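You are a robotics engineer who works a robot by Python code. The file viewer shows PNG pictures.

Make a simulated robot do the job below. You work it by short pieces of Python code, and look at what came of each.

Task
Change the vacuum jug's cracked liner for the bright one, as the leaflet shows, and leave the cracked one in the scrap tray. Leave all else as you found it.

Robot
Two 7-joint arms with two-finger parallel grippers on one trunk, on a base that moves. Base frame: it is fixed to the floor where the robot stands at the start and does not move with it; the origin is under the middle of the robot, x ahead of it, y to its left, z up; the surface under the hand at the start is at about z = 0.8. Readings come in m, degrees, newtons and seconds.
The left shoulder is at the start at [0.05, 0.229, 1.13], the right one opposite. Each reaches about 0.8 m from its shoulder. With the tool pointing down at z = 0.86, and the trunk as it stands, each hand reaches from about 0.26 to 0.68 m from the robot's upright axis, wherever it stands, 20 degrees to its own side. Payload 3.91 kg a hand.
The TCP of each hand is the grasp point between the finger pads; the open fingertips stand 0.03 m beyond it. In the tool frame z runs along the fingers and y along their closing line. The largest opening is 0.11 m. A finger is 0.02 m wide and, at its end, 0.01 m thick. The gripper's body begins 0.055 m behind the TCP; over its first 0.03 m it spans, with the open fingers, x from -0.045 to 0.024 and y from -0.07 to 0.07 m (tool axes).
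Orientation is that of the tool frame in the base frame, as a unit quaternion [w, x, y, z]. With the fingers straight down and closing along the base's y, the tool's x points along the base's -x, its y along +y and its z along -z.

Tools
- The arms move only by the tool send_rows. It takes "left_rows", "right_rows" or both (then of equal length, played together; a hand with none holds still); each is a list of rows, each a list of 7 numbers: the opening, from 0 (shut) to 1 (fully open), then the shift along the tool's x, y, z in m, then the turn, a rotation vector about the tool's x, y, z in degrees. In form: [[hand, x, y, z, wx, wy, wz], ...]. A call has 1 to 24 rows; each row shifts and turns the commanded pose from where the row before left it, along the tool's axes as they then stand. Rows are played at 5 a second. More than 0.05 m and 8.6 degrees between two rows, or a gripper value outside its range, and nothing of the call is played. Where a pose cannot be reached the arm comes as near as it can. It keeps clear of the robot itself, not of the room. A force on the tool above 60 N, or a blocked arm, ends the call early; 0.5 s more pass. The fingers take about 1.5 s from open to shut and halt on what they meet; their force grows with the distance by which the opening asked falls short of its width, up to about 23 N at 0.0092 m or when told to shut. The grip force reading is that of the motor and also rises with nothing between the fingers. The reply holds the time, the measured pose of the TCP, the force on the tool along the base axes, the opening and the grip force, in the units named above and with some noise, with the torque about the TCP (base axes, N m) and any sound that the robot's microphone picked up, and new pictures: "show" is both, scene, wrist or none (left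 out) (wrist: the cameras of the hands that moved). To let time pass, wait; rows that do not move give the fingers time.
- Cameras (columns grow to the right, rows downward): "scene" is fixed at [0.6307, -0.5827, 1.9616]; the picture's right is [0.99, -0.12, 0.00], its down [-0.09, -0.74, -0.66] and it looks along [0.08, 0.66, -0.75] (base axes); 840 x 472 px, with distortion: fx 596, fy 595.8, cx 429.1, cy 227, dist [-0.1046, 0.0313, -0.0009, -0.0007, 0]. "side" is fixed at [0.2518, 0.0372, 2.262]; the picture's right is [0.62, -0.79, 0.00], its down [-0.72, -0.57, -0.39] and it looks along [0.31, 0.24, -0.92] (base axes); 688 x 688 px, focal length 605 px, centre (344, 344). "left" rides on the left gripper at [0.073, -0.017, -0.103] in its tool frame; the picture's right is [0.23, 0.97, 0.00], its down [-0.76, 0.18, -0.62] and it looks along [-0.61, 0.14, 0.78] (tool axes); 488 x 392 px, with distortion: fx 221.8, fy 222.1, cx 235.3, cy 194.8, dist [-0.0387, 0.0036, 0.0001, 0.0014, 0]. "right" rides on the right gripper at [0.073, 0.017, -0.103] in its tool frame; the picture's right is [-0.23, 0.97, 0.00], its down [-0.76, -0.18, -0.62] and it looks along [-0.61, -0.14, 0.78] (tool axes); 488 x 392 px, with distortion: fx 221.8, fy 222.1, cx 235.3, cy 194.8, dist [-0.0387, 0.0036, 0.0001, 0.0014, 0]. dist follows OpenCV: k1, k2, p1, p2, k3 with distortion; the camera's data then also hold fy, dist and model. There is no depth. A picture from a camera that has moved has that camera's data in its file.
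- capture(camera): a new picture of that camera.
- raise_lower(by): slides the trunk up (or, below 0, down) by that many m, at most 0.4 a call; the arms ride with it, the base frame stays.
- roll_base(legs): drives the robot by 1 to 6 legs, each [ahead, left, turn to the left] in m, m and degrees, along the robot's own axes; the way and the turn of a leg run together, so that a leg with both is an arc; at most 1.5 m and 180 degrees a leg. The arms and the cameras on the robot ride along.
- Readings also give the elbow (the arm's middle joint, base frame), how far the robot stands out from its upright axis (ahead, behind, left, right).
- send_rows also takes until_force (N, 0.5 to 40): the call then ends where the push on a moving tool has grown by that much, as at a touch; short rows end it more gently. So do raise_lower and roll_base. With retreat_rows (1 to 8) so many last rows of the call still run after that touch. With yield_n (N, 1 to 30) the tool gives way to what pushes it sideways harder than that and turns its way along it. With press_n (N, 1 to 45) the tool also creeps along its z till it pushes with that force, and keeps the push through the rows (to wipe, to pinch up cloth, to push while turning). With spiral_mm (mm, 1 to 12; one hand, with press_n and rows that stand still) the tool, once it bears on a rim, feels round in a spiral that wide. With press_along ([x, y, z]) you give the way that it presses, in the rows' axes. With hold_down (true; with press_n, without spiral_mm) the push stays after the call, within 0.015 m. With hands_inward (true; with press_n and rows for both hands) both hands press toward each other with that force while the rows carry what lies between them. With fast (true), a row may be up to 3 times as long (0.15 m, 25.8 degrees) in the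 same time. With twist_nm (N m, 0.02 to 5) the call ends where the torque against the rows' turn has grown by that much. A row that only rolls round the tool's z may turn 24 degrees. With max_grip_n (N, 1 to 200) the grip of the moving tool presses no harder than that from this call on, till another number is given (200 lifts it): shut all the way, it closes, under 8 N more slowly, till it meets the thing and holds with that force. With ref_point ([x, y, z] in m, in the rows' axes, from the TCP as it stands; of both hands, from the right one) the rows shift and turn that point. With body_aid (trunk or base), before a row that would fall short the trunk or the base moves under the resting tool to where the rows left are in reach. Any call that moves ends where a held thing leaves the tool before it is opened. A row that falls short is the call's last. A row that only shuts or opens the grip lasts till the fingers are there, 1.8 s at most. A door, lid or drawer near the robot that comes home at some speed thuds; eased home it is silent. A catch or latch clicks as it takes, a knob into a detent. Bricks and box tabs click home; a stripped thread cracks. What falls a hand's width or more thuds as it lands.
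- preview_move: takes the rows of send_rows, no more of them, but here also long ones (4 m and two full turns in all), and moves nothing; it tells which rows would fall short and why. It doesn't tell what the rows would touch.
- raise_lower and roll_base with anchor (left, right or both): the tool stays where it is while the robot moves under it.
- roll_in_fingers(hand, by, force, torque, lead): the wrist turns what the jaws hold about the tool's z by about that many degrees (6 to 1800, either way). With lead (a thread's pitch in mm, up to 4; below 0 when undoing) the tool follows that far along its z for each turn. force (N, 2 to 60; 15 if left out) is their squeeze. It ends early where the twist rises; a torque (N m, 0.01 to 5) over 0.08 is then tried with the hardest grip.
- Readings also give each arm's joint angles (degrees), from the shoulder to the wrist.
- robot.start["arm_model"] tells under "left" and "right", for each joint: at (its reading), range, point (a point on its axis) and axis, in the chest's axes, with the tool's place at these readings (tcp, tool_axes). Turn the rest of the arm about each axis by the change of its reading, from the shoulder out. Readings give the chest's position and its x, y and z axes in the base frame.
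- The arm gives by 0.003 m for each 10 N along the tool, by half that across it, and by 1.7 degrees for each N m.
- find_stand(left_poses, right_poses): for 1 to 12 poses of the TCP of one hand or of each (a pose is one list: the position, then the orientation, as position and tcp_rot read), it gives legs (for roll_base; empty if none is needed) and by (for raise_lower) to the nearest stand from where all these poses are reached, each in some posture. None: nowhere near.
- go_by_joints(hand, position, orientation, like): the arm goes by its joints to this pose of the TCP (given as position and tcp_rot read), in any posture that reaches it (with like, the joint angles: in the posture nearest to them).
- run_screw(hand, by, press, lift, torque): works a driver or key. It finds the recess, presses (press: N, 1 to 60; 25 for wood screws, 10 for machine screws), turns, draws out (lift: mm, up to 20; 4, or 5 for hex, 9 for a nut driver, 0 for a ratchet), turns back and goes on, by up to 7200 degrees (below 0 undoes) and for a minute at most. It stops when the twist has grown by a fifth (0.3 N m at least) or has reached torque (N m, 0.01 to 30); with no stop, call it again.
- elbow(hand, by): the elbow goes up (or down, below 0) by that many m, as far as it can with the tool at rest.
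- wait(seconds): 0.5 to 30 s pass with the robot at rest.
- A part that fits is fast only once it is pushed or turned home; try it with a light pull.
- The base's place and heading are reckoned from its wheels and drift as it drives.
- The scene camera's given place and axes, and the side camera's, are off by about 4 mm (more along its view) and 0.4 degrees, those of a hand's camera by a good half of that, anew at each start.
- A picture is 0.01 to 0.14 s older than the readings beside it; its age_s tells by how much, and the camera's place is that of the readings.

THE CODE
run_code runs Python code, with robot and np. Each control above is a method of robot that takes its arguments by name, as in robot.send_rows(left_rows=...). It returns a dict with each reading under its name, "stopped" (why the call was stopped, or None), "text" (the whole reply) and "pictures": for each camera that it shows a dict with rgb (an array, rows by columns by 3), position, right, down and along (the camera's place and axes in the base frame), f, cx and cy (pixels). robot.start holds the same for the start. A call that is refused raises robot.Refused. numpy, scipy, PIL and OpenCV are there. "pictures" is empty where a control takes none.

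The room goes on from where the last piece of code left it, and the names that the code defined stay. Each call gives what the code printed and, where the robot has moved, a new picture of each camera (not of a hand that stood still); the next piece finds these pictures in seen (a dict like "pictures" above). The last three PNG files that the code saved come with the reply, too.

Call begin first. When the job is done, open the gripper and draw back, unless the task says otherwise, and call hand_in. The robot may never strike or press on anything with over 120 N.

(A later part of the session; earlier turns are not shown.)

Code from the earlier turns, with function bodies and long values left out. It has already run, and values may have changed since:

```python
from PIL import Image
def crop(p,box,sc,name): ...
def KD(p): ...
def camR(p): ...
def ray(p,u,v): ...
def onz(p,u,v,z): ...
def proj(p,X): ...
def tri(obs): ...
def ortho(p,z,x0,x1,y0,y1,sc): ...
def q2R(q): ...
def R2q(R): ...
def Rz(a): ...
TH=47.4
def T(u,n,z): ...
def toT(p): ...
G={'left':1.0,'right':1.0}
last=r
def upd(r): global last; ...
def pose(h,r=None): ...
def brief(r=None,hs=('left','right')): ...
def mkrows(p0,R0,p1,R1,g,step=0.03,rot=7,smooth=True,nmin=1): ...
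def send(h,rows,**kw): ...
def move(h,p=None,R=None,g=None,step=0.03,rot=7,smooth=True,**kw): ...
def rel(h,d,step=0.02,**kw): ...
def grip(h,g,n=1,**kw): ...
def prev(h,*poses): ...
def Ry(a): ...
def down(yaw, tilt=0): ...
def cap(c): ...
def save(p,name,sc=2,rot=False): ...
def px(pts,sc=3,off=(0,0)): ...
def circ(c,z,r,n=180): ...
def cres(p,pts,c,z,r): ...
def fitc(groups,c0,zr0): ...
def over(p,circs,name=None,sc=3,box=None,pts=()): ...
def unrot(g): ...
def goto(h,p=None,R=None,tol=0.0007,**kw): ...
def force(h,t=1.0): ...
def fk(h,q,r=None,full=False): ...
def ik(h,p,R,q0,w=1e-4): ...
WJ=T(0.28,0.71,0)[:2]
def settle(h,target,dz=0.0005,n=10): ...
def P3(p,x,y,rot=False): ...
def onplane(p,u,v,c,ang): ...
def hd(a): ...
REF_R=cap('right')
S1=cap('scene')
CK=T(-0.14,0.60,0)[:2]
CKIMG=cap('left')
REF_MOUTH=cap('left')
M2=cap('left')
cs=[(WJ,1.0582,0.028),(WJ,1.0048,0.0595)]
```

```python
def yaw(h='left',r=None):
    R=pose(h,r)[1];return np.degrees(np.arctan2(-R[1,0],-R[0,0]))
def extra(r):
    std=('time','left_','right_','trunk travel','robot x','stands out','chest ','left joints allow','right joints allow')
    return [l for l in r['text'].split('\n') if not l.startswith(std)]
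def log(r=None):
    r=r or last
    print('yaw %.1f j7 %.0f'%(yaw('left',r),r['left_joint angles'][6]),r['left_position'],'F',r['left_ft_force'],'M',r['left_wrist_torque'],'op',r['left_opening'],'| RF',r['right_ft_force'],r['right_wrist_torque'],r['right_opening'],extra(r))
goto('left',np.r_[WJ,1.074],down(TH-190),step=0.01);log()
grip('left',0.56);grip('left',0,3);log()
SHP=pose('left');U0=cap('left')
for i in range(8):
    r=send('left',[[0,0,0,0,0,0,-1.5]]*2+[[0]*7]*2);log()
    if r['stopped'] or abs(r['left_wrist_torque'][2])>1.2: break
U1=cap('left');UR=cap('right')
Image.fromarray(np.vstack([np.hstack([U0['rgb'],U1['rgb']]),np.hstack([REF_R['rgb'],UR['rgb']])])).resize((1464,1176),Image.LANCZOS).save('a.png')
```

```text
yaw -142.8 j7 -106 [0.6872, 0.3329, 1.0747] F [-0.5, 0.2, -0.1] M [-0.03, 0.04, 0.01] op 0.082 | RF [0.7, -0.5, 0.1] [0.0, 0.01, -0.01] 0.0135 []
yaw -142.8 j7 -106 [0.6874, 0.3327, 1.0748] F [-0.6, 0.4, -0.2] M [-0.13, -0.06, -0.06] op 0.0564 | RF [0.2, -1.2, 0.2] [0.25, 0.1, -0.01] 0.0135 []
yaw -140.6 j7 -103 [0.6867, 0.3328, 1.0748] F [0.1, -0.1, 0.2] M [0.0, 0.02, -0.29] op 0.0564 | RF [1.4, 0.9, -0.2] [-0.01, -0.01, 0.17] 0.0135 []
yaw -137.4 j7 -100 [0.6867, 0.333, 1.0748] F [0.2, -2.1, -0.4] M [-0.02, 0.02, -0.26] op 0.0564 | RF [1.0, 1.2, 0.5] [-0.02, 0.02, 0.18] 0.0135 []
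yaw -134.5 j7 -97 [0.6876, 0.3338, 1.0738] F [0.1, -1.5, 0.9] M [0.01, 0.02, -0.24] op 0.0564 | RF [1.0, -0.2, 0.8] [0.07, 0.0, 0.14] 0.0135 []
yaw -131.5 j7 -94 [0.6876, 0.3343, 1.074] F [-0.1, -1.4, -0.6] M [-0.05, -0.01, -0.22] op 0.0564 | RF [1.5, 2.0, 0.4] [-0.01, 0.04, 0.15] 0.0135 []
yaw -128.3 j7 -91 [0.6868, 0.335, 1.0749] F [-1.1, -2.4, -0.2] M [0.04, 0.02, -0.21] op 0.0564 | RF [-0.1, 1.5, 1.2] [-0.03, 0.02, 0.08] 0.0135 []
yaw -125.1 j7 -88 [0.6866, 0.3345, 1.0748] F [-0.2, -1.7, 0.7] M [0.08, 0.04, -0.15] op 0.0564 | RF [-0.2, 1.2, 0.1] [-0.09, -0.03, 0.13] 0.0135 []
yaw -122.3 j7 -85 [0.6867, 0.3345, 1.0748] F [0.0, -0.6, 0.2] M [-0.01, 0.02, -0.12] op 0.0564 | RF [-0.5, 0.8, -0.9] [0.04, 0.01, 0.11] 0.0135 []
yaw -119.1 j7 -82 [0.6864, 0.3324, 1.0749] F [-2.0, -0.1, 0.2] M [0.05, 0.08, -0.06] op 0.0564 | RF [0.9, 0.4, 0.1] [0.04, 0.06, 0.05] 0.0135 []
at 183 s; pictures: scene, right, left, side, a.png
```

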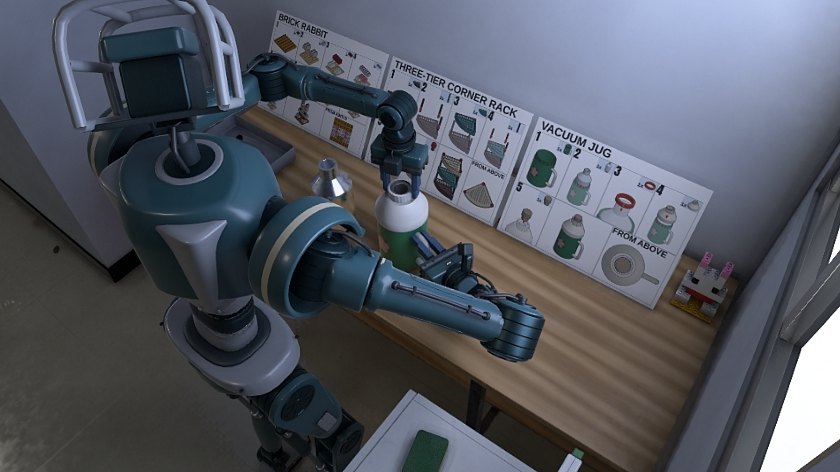

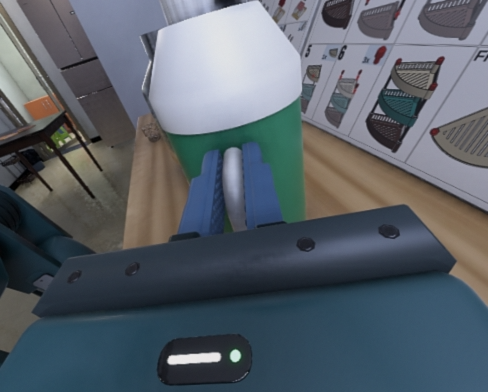

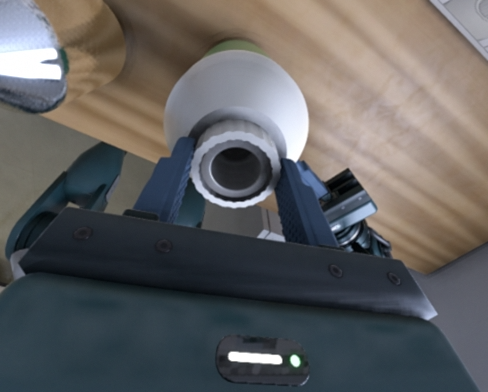

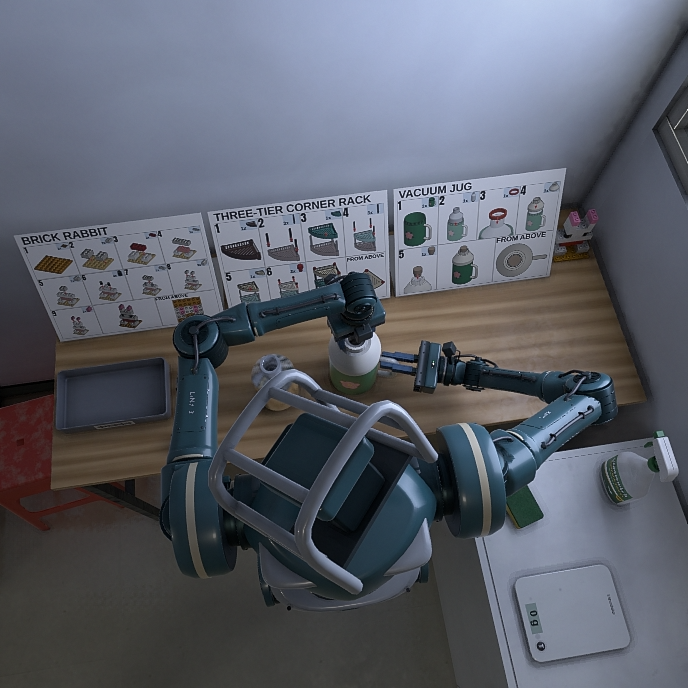

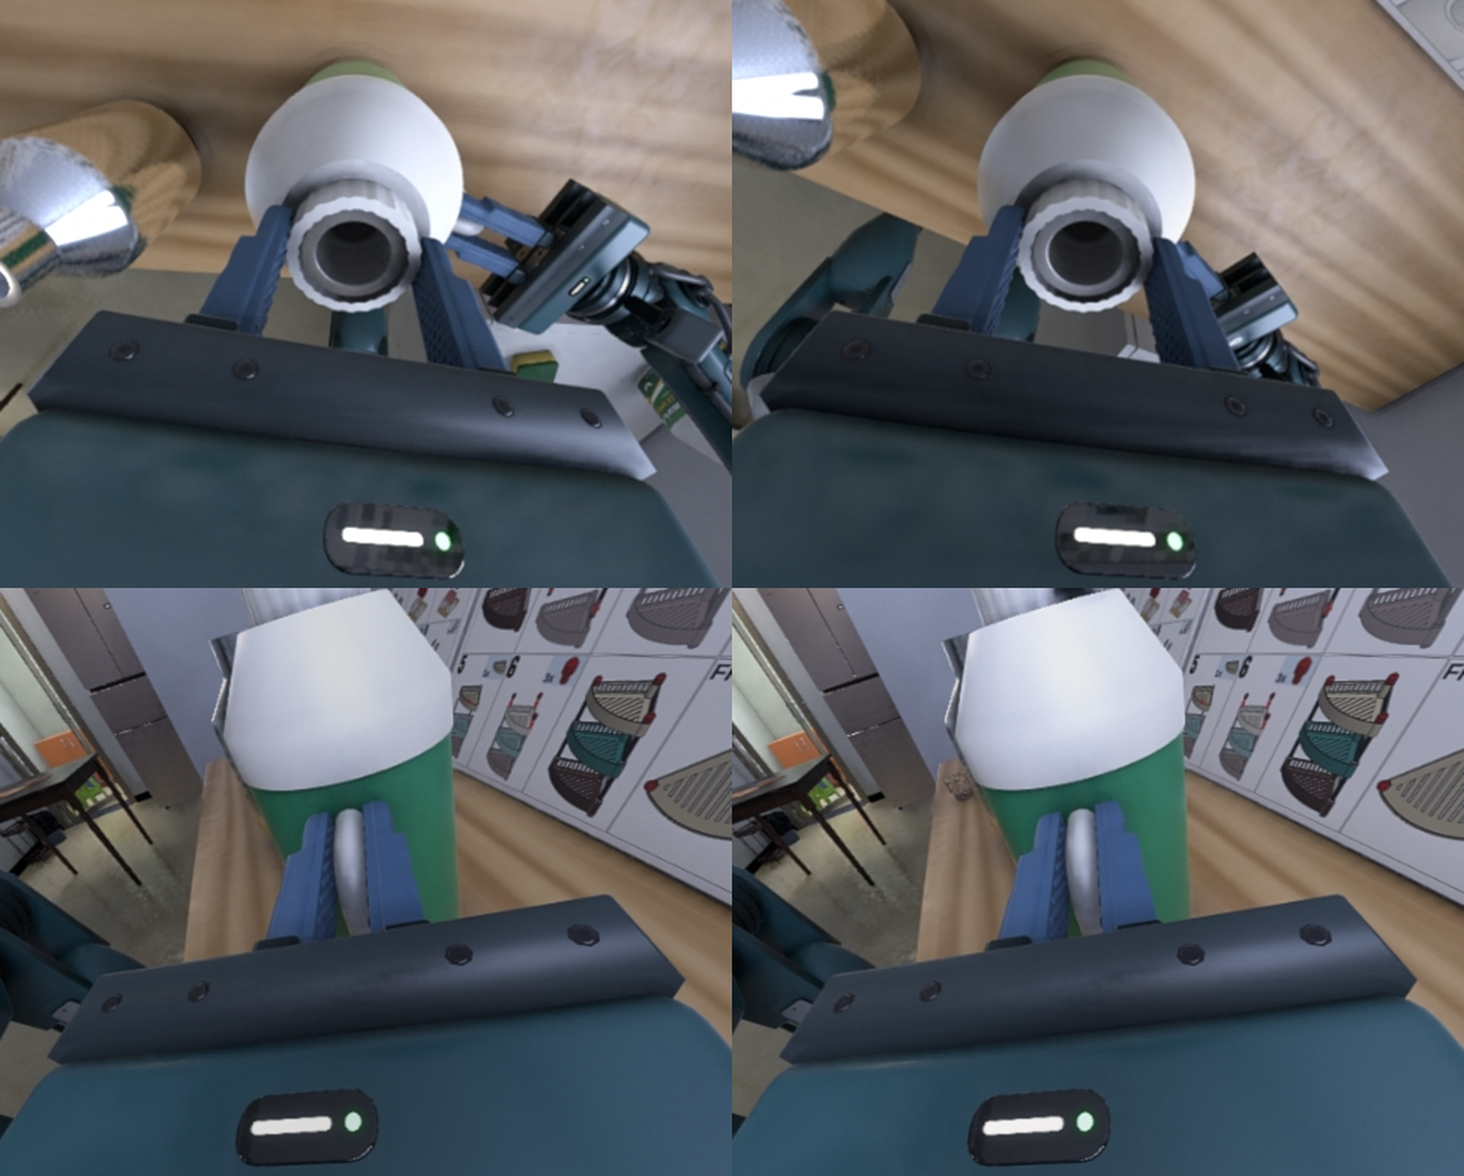

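```python
def turn(deg,lead,n=3,hold=2,**kw):
    # deg>0: anticlockwise from above (undo); lead in m per turn
    return send('left',[[G['left'],0,0,-lead*deg/360/n,0,0,-deg/n]]*n+[[G['left'],0,0,0,0,0,0]]*hold,**kw)
TOT=yaw()+142.8
while last['left_joint angles'][6]<135:
    r=turn(30,0.004);TOT+=30;log()
    if r['stopped'] or abs(r['left_ft_force'][2])>10 or abs(r['left_wrist_torque'][2])>0.5: break
print(TOT);UR=cap('right')
Image.fromarray(np.hstack([REF_R['rgb'][:200,120:330],UR['rgb'][:200,120:330]])).resize((1680,800),Image.LANCZOS).save('a.png')
```

```text
yaw -88.9 j7 -52 [0.6862, 0.3328, 1.0753] F [-1.9, -0.5, -1.3] M [0.04, -0.01, 0.02] op 0.0564 | RF [0.7, -0.2, 0.2] [0.01, 0.06, -0.05] 0.0135 []
yaw -58.7 j7 -22 [0.687, 0.3344, 1.075] F [-1.2, -1.2, 0.3] M [0.05, -0.02, 0.02] op 0.0564 | RF [1.1, 1.4, 1.2] [-0.02, 0.01, -0.13] 0.0135 []
yaw -28.8 j7 8 [0.6873, 0.3344, 1.0758] F [-2.3, -0.4, 0.3] M [0.03, 0.2, -0.05] op 0.0564 | RF [2.9, 0.6, 0.4] [0.02, 0.08, -0.18] 0.0135 []
yaw 1.3 j7 38 [0.6874, 0.3342, 1.0762] F [-2.6, -0.9, 0.4] M [0.03, 0.15, -0.02] op 0.0564 | RF [2.6, 1.1, -0.3] [-0.05, 0.13, -0.21] 0.0135 []
yaw 31.4 j7 68 [0.687, 0.3339, 1.076] F [-2.7, -2.1, -3.8] M [0.03, 0.18, -0.03] op 0.0564 | RF [1.7, 3.0, 0.5] [-0.06, 0.05, -0.19] 0.0135 []
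yaw 61.2 j7 98 [0.6867, 0.3336, 1.0763] F [0.1, -3.2, -3.7] M [0.04, 0.01, -0.05] op 0.0564 | RF [1.4, 1.9, 1.6] [-0.07, -0.02, -0.21] 0.0135 []
yaw 91.5 j7 128 [0.6885, 0.3326, 1.0758] F [-0.2, -2.6, -4.1] M [0.04, 0.05, 0.01] op 0.0564 | RF [0.5, 2.4, 2.2] [-0.05, 0.0, -0.15] 0.0135 []
yaw 121.4 j7 158 [0.688, 0.3334, 1.0759] F [1.6, -2.9, -3.1] M [0.01, 0.06, -0.06] op 0.0564 | RF [0.3, 4.3, 2.1] [-0.05, -0.11, -0.13] 0.0135 []
263.72528008638847
at 192 s; pictures: scene, right, left, side, a.png
```

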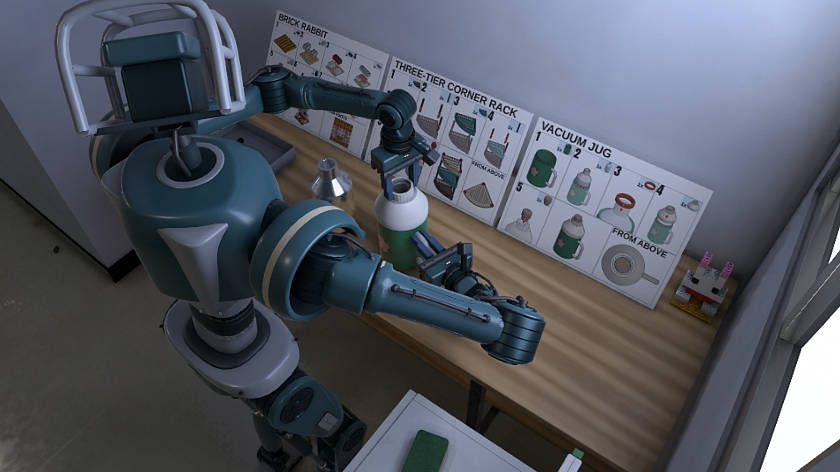

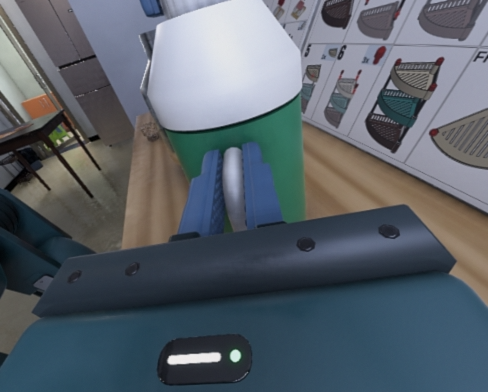

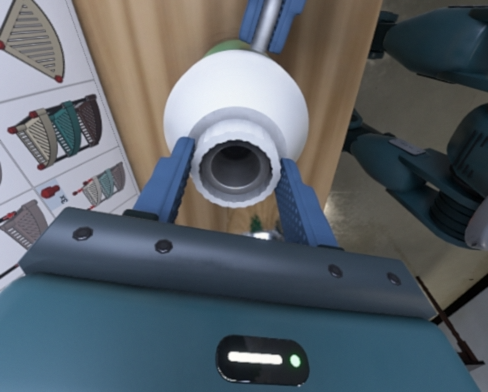

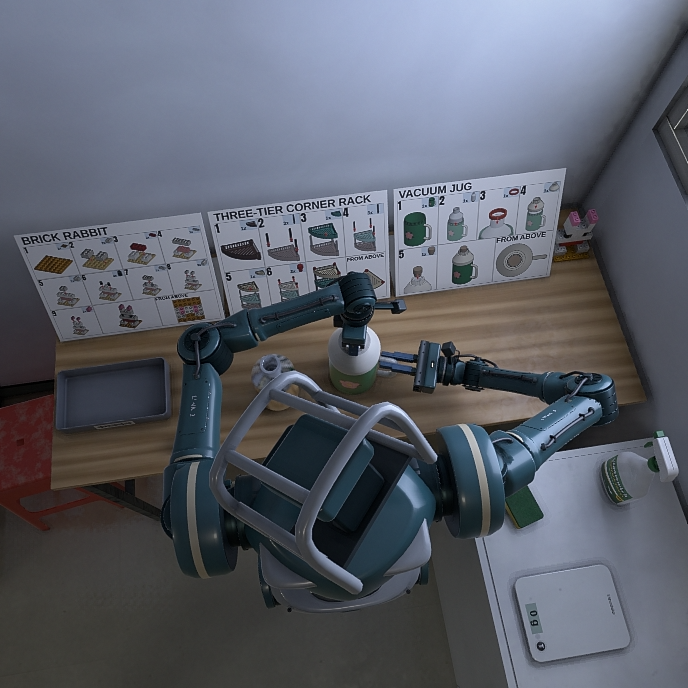

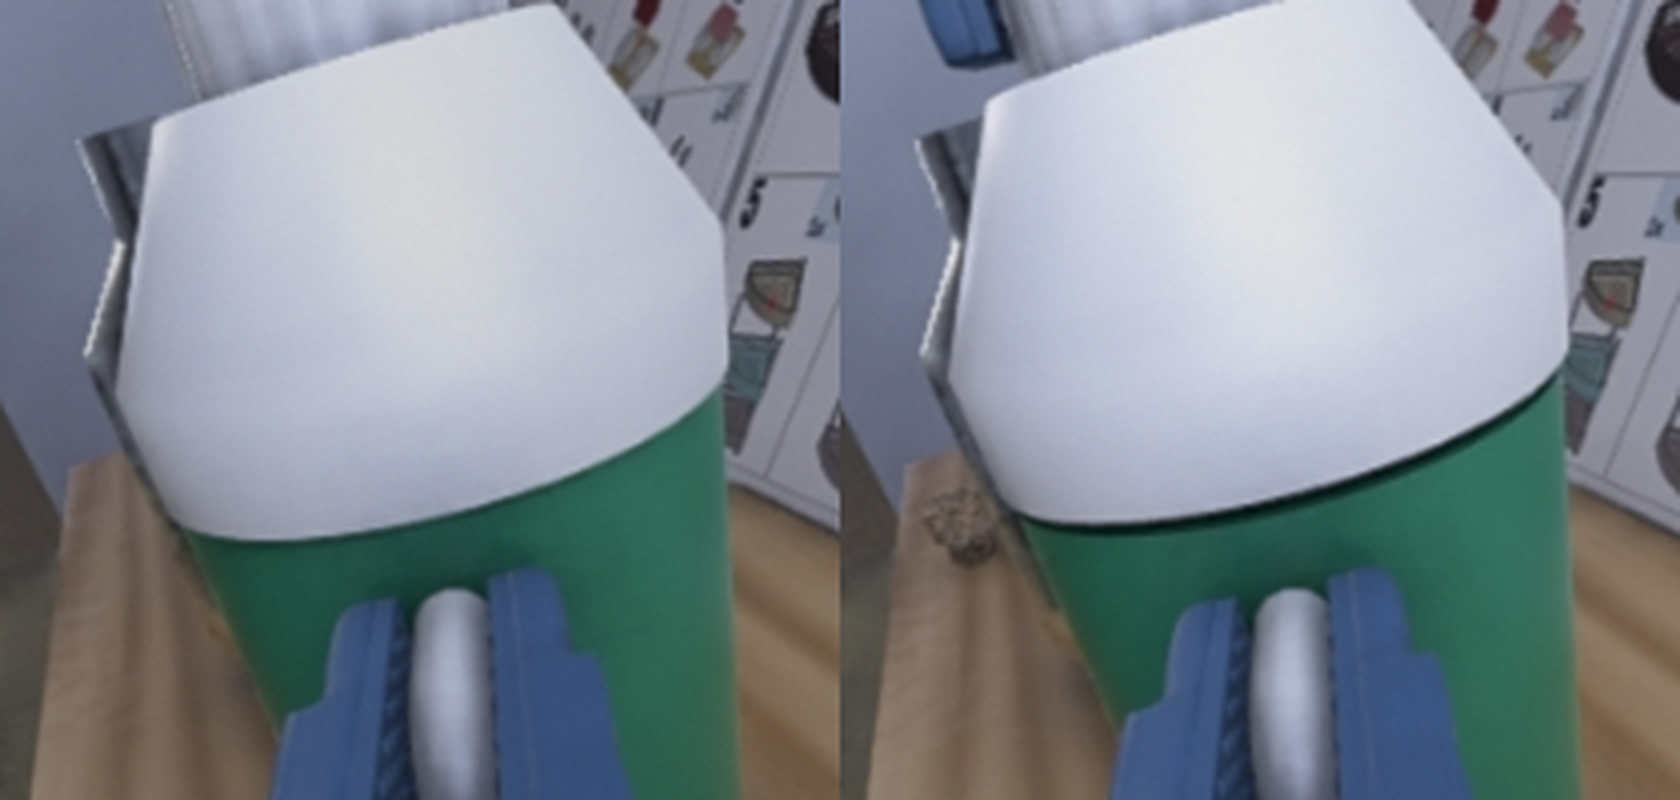

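```python
TOT=264.2
def rewind(deg,g=0.68):
    grip('left',g)
    n=int(np.ceil(abs(deg)/20));send('left',[[g,0,0,0,0,0,deg/n]]*n)
y0=yaw()
rewind(300);goto('left',np.r_[WJ+np.array([0.0003,0.0005]),1.077],down(y0-300));log()
grip('left',0.56);grip('left',0,3);log();Y0=yaw()
while last['left_joint angles'][6]<135:
    fz=last['left_ft_force'][2]
    r=turn(30,0.0035+(0.004 if fz>-2.5 else (-0.003 if fz<-5 else 0)));TOT+=30;log()
    if r['stopped'] or abs(r['left_ft_force'][2])>10 or abs(r['left_wrist_torque'][2])>0.5: break
print(TOT);UR=cap('right')
Image.fromarray(np.hstack([REF_R['rgb'][:200,120:330],UR['rgb'][:200,120:330]])).resize((1680,800),Image.LANCZOS).save('a.png')
```

```text
yaw -178.6 j7 -141 [0.6865, 0.3339, 1.0767] F [0.4, 0.0, 0.7] M [-0.03, 0.01, 0.02] op 0.0749 | RF [0.4, -1.1, 0.9] [-0.03, -0.01, 0.08] 0.0135 []
yaw -178.7 j7 -142 [0.6865, 0.3335, 1.0768] F [-1.1, -1.3, -0.3] M [0.0, 0.01, -0.02] op 0.0562 | RF [0.1, 0.2, 0.6] [-0.05, 0.0, -0.08] 0.0135 []
yaw -148.7 j7 -112 [0.6864, 0.3342, 1.0772] F [0.3, -1.4, -1.1] M [-0.01, -0.02, -0.04] op 0.0562 | RF [-0.4, 0.9, 0.7] [-0.07, 0.03, -0.07] 0.0135 []
yaw -118.4 j7 -81 [0.6874, 0.334, 1.077] F [-1.2, -1.1, -3.2] M [-0.2, -0.06, -0.04] op 0.0562 | RF [-0.2, 1.0, 1.0] [0.04, -0.01, -0.06] 0.0135 []
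yaw -88.4 j7 -52 [0.6874, 0.3343, 1.0774] F [-0.1, -3.0, -2.1] M [-0.2, 0.06, 0.02] op 0.0562 | RF [0.7, 2.8, 0.1] [-0.01, 0.03, -0.11] 0.0135 []
yaw -58.4 j7 -22 [0.6868, 0.3353, 1.0785] F [-0.6, -1.4, -3.2] M [0.03, -0.03, -0.02] op 0.0562 | RF [0.8, 1.4, 0.4] [-0.05, 0.0, -0.08] 0.0135 []
yaw -28.6 j7 8 [0.6869, 0.335, 1.0788] F [-1.4, -1.0, -2.6] M [-0.04, -0.02, -0.03] op 0.0562 | RF [0.9, 1.7, 0.6] [0.04, 0.04, -0.12] 0.0135 []
yaw 1.6 j7 38 [0.6875, 0.3331, 1.0788] F [-2.0, -2.7, -3.2] M [0.0, -0.04, -0.02] op 0.0562 | RF [1.1, 2.3, 0.9] [-0.06, 0.03, -0.21] 0.0135 []
yaw 31.3 j7 67 [0.6879, 0.3328, 1.0791] F [-2.8, -2.2, -1.1] M [-0.03, 0.04, -0.03] op 0.0562 | RF [2.4, 2.1, 0.8] [0.01, 0.16, -0.19] 0.0135 []
yaw 61.6 j7 98 [0.6878, 0.3336, 1.0797] F [-0.8, -3.8, -2.4] M [-0.03, 0.03, -0.02] op 0.0562 | RF [0.4, 3.9, 0.7] [-0.08, 0.05, -0.18] 0.0135 []
yaw 91.6 j7 127 [0.6877, 0.3334, 1.08] F [-0.2, -3.0, -2.6] M [-0.03, 0.02, -0.03] op 0.0562 | RF [0.8, 3.3, 0.9] [0.02, 0.0, -0.14] 0.0135 []
yaw 121.4 j7 156 [0.686, 0.3336, 1.0798] F [-0.5, -3.1, -3.4] M [-0.02, 0.03, 0.0] op 0.0562 | RF [0.2, 2.4, 1.9] [-0.05, 0.0, -0.12] 0.0135 []
564.2
at 211 s; pictures: scene, right, left, side, a.png
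```

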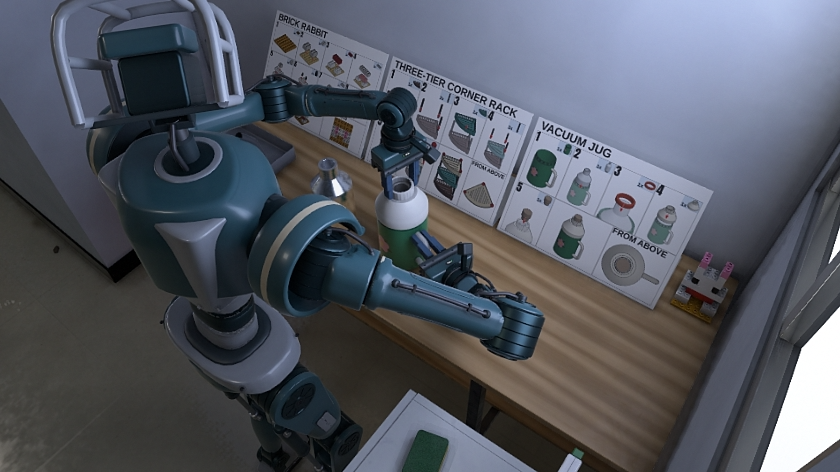

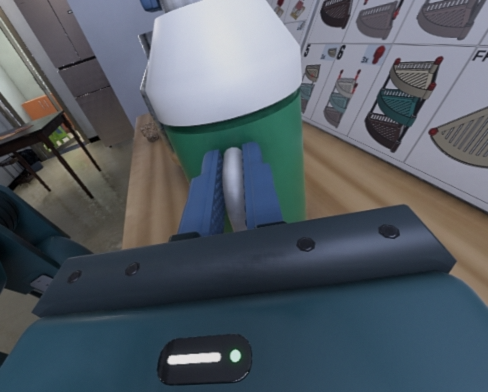

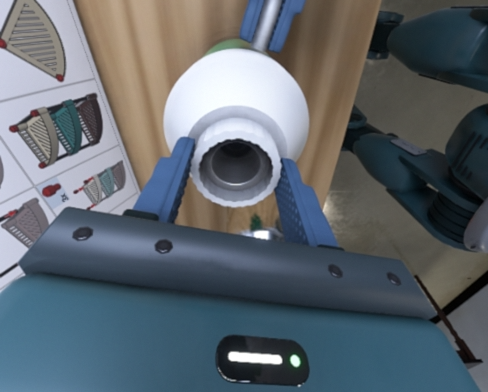

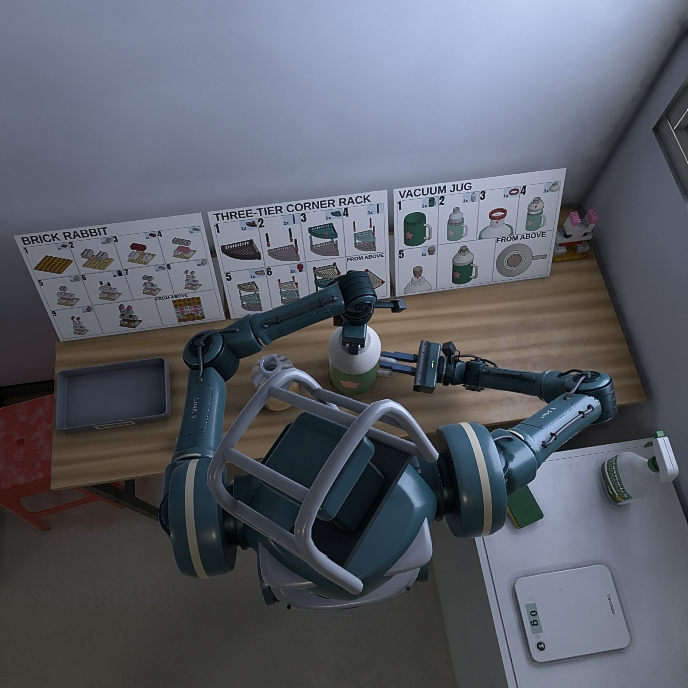

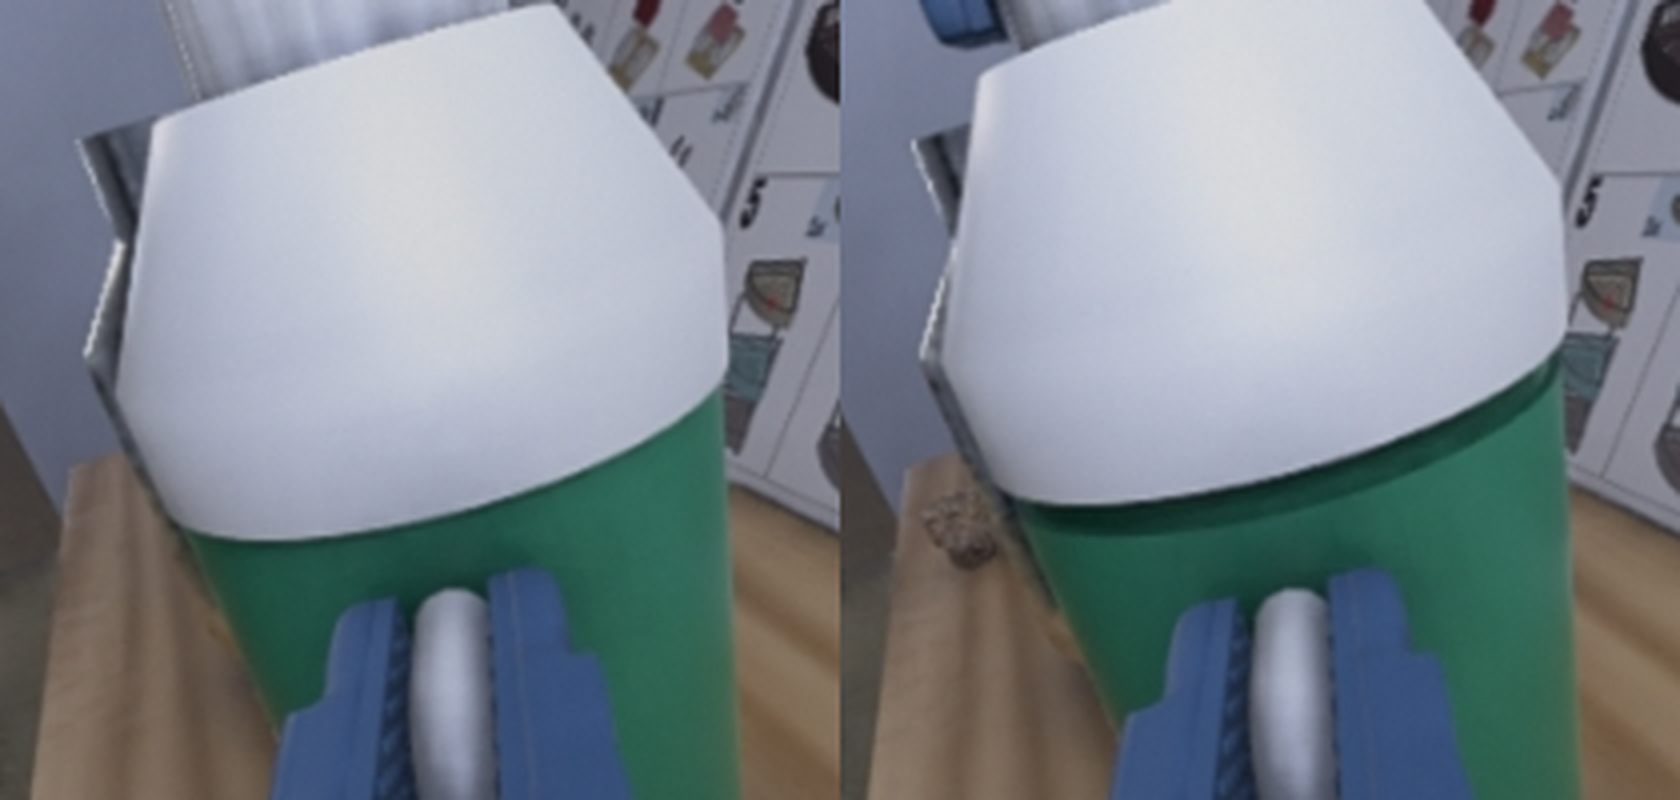

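```python
print(last['chest position'],last['chest axes'],last['robot x, y, heading'])
y0=yaw()
rewind(300);goto('left',np.r_[WJ+np.array([0.0003,0.0005]),1.080],down(y0-300));log()
grip('left',0.56);grip('left',0,3);log();Y0=yaw();z0=last['left_position'][2];T0=TOT
while last['left_joint angles'][6]<135:
    fz=last['left_ft_force'][2]
    r=turn(30,0.0035+(0.006 if fz>-2.5 else (-0.003 if fz<-5 else 0)),hold=3);TOT+=30;print(round(TOT),end=' ');log()
    if r['stopped'] or abs(r['left_ft_force'][2])>10 or abs(r['left_wrist_torque'][2])>0.5: break
    if r['left_position'][2]-z0>(TOT-T0)/360*0.004+0.002: break
print(TOT);UR=cap('right')
Image.fromarray(np.hstack([REF_R['rgb'][:200,120:330],UR['rgb'][:200,120:330]])).resize((1680,800),Image.LANCZOS).save('a.png')
```

```text
[0.3346, 0.0971, 1.279] [[0.6978, 0.7163, 0.0], [-0.7163, 0.6978, 0.0001], [0.0001, 0.0, 1.0]] [0.3356, 0.0953, 45.7]
yaw -178.5 j7 -141 [0.688, 0.3322, 1.0811] F [0.3, 0.4, 0.5] M [0.0, 0.01, 0.03] op 0.0751 | RF [0.8, -0.4, 1.1] [0.01, 0.02, -0.03] 0.0135 []
yaw -178.4 j7 -141 [0.688, 0.3323, 1.0808] F [0.1, 0.3, -0.2] M [0.0, 0.03, -0.02] op 0.0561 | RF [0.7, -1.0, 1.5] [-0.04, -0.03, 0.0] 0.0135 []
594 yaw -148.6 j7 -111 [0.6878, 0.3323, 1.0812] F [-0.3, 1.4, -0.1] M [0.01, 0.0, 0.02] op 0.0561 | RF [0.1, -0.4, -0.2] [0.0, -0.07, 0.05] 0.0135 []
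624 yaw -118.4 j7 -81 [0.6882, 0.3333, 1.0815] F [-0.6, 2.4, -2.1] M [-0.03, -0.06, 0.01] op 0.0561 | RF [-0.1, -2.7, 0.1] [0.06, 0.05, 0.06] 0.0135 []
654 yaw -88.4 j7 -51 [0.6869, 0.334, 1.0827] F [-1.0, 0.5, -4.8] M [-0.04, 0.07, 0.02] op 0.0561 | RF [1.2, -0.6, 0.7] [0.08, 0.12, -0.06] 0.0135 []
684 yaw -58.2 j7 -21 [0.6881, 0.3333, 1.0818] F [-2.8, 2.3, -3.5] M [0.02, 0.05, -0.02] op 0.0561 | RF [2.7, -1.6, -0.3] [0.1, 0.12, -0.1] 0.0135 []
714 yaw -28.5 j7 8 [0.6877, 0.3336, 1.0821] F [-1.3, 0.9, -4.4] M [0.1, 0.05, 0.05] op 0.0561 | RF [2.4, -0.5, 1.1] [-0.02, 0.08, -0.17] 0.0135 []
744 yaw 1.6 j7 39 [0.6865, 0.3328, 1.0822] F [-2.6, 0.8, -2.5] M [0.03, -0.05, 0.03] op 0.0561 | RF [1.5, -0.9, 0.3] [-0.02, 0.11, -0.15] 0.0135 []
774 yaw 31.4 j7 68 [0.6874, 0.3323, 1.0833] F [-3.0, -0.4, -2.7] M [-0.04, 0.04, -0.03] op 0.0561 | RF [2.5, -0.2, 0.6] [0.02, 0.12, -0.15] 0.0135 []
804 yaw 61.4 j7 98 [0.687, 0.3327, 1.0835] F [-1.5, -2.0, -2.9] M [0.01, 0.01, 0.01] op 0.0561 | RF [-0.1, 0.9, 1.5] [-0.12, 0.08, -0.18] 0.0135 []
834 yaw 91.6 j7 128 [0.687, 0.3322, 1.0837] F [-1.6, -0.9, -3.1] M [0.0, -0.03, 0.03] op 0.0561 | RF [0.3, 1.2, 1.6] [-0.02, -0.01, -0.11] 0.0135 []
864 yaw 121.6 j7 158 [0.6869, 0.3322, 1.0844] F [-1.1, -0.9, -2.4] M [0.01, 0.04, 0.02] op 0.0561 | RF [0.6, 1.0, 1.1] [-0.07, -0.04, -0.07] 0.0135 []
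864.2
at 233 s; pictures: scene, right, left, side, a.png
```

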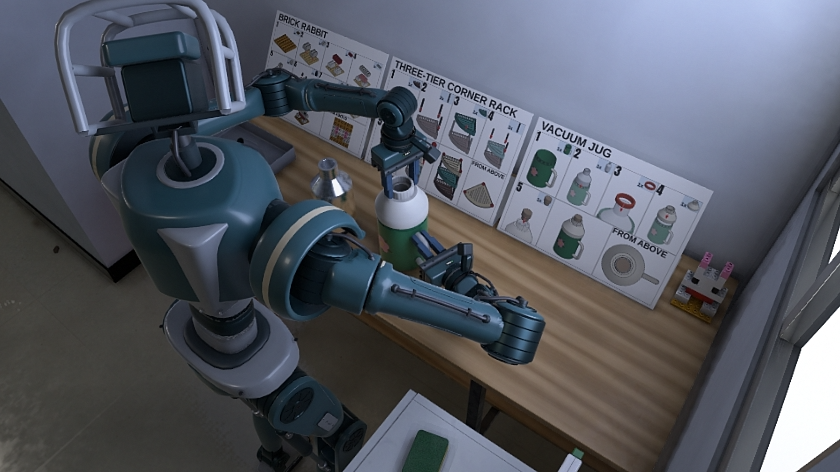

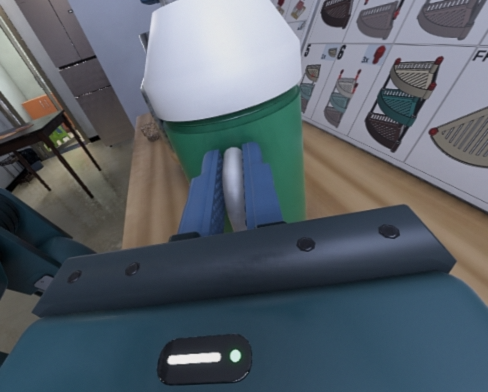

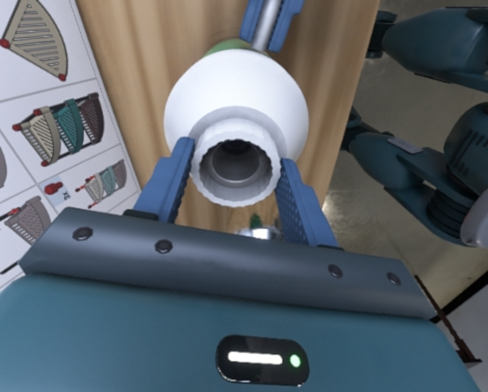

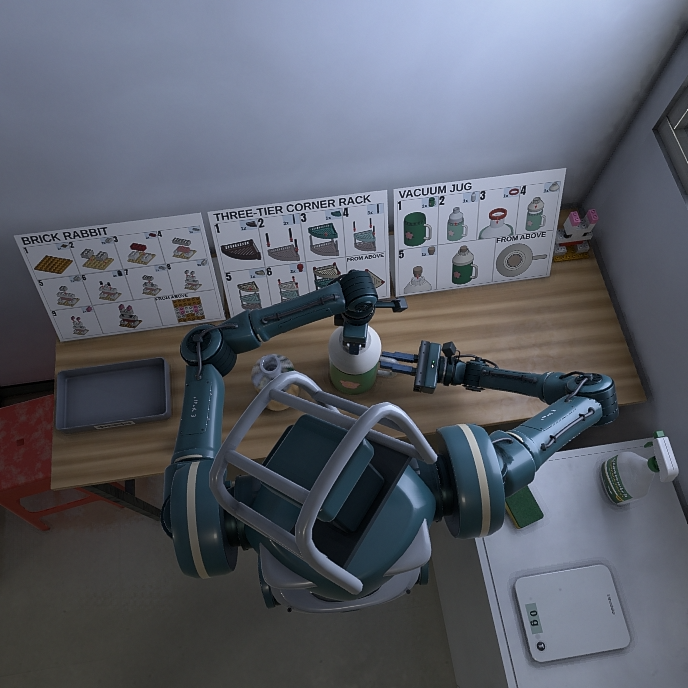

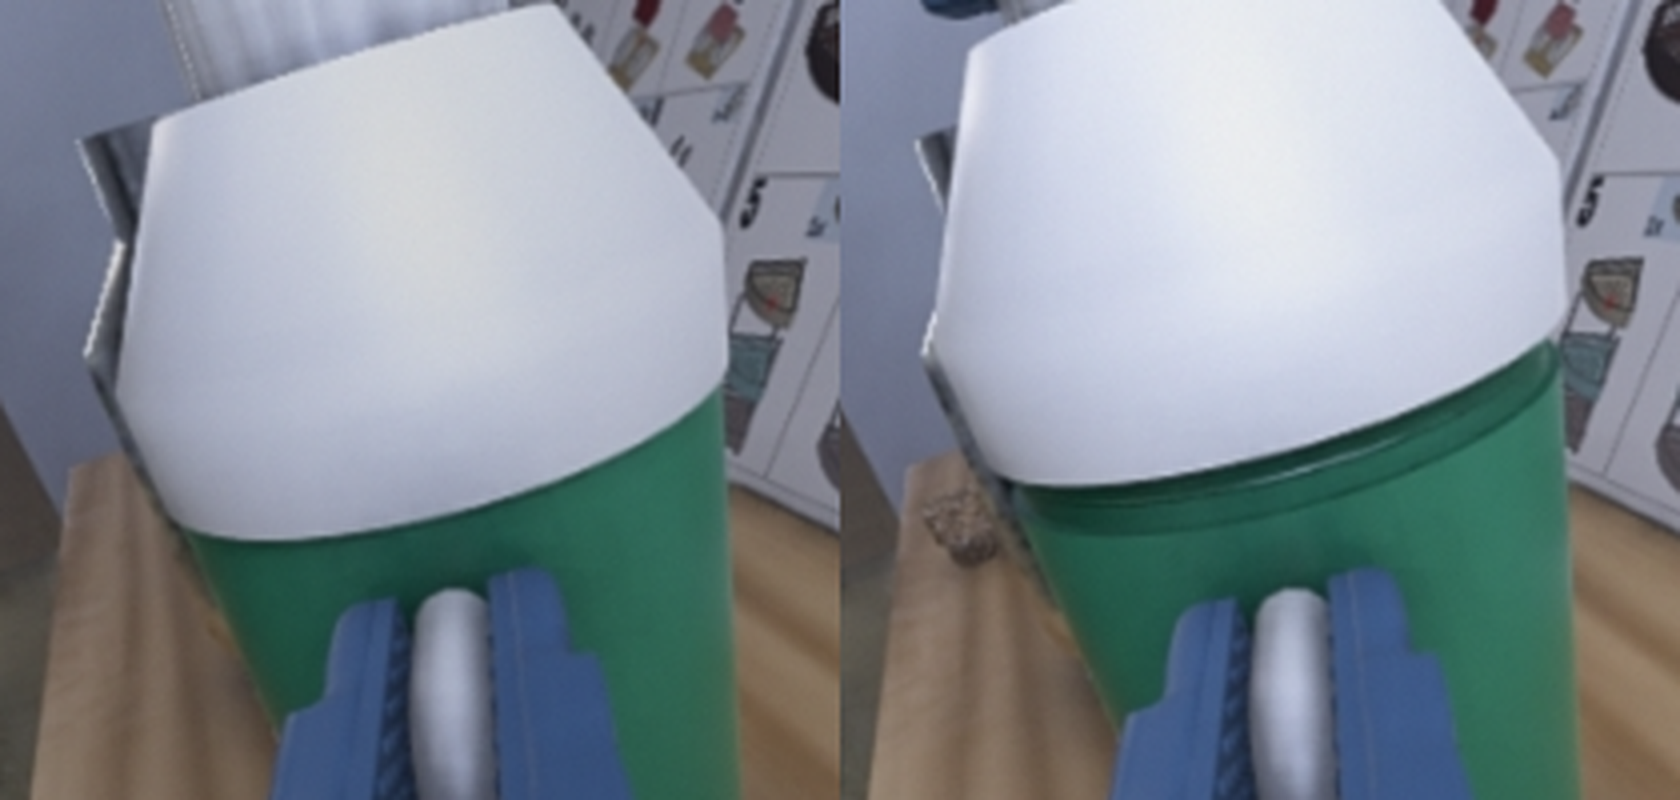

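```python
def unstroke(zg):
    global TOT
    y0=yaw()
    rewind(300);goto('left',np.r_[WJ+np.array([0.0003,0.0003]),zg],down(y0-300));log()
    grip('left',0.56);grip('left',0,3);log();z0=last['left_position'][2];T0=TOT
    while last['left_joint angles'][6]<135:
        fz=last['left_ft_force'][2]
        r=turn(30,0.0038+(0.006 if fz>-2.5 else (-0.003 if fz<-5 else 0)),hold=3);TOT+=30;print(round(TOT),end=' ');log()
        if r['stopped'] or abs(r['left_ft_force'][2])>10 or abs(r['left_wrist_torque'][2])>0.5: break
        if r['left_position'][2]-z0>(TOT-T0)/360*0.004+0.002: break
    print(TOT);UR=cap('right')
    Image.fromarray(np.hstack([REF_R['rgb'][:200,120:330],UR['rgb'][:200,120:330]])).resize((1680,800),Image.LANCZOS).save('a.png')
unstroke(1.0835)
```

```text
yaw -178.4 j7 -142 [0.6881, 0.3348, 1.0812] F [-0.6, 0.2, 0.0] M [-0.02, 0.0, -0.01] op 0.075 | RF [0.2, -0.1, 0.3] [0.01, 0.02, -0.04] 0.0135 []
yaw -178.4 j7 -141 [0.6882, 0.3334, 1.0819] F [-0.5, -2.2, -0.1] M [-0.01, -0.01, 0.04] op 0.0562 | RF [0.8, 2.8, 0.8] [-0.09, 0.01, -0.09] 0.0135 []
894 yaw -148.3 j7 -111 [0.6888, 0.3348, 1.083] F [-1.2, -2.0, -1.0] M [0.04, -0.03, -0.02] op 0.0562 | RF [0.6, 2.6, 2.3] [-0.07, 0.04, -0.09] 0.0135 []
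924 yaw -118.2 j7 -82 [0.6882, 0.3351, 1.0842] F [-0.4, -0.1, -0.1] M [-0.02, 0.03, -0.03] op 0.0562 | RF [-0.2, 1.7, 1.6] [-0.05, -0.07, -0.1] 0.0135 []
954 yaw -88.4 j7 -52 [0.6896, 0.3348, 1.0863] F [-0.9, -0.6, -0.5] M [0.01, 0.05, -0.03] op 0.0562 | RF [1.0, 0.5, 0.2] [0.0, 0.02, -0.04] 0.0135 []
954.2
at 245 s; pictures: scene, right, left, side, a.png
```

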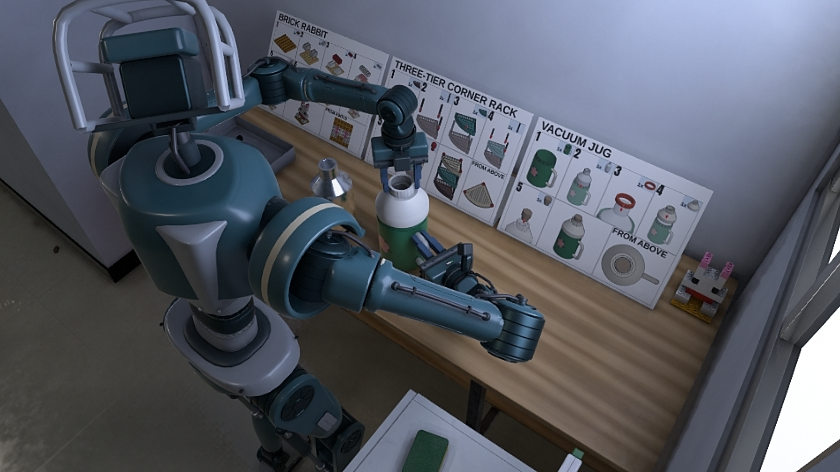

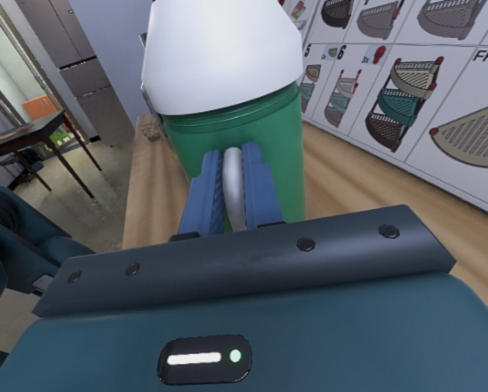

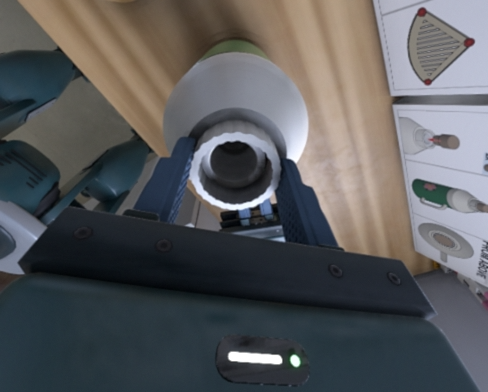

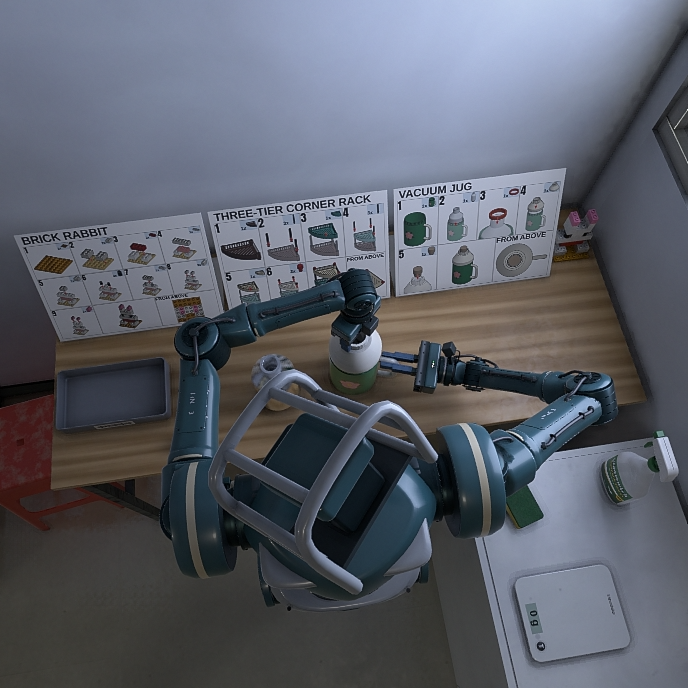

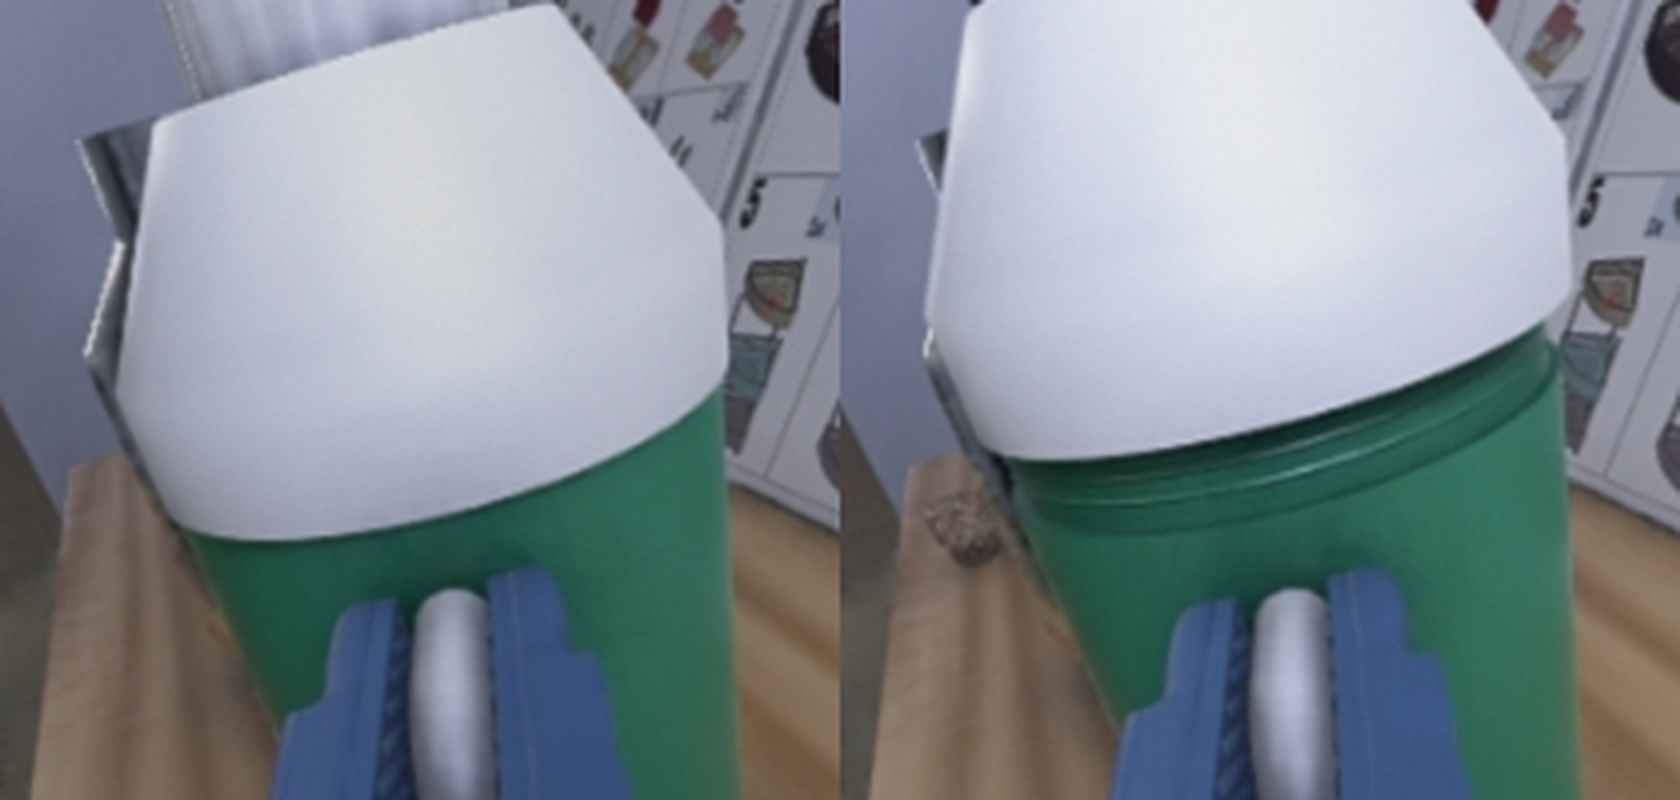

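```python
SHOFF=pose('left')
move('left',np.r_[WJ+0.0005,1.11],step=0.003,smooth=False,until_force=5);log()
a=cap('right')
if not last['stopped']:
    move('left',np.r_[WJ+0.0005,1.19],step=0.008);log();print(force('left'))
b=cap('right');S1=cap('scene')
Image.fromarray(np.hstack([a['rgb'][:200,120:330],b['rgb'][:200,120:330]])).resize((1680,800),Image.LANCZOS).save('a.png')
crop(S1,(340,110,470,250),7,'b.png')
```

```text
yaw -88.4 j7 -51 [0.6842, 0.3328, 1.1106] F [-0.3, 0.2, -0.1] M [0.03, -0.05, 0.02] op 0.0562 | RF [-0.3, 0.1, -0.1] [-0.03, -0.01, -0.08] 0.0135 []
yaw -88.4 j7 -52 [0.6885, 0.3338, 1.1886] F [-0.4, -0.1, -1.0] M [0.02, 0.02, -0.01] op 0.0562 | RF [0.1, -0.2, 0.3] [-0.03, -0.03, -0.03] 0.0135 []
(array([-0.6, -0.2, -0.9]), array([-0.01, -0.01, -0.02]))
at 251 s; pictures: scene, left, side, a.png, b.png
```

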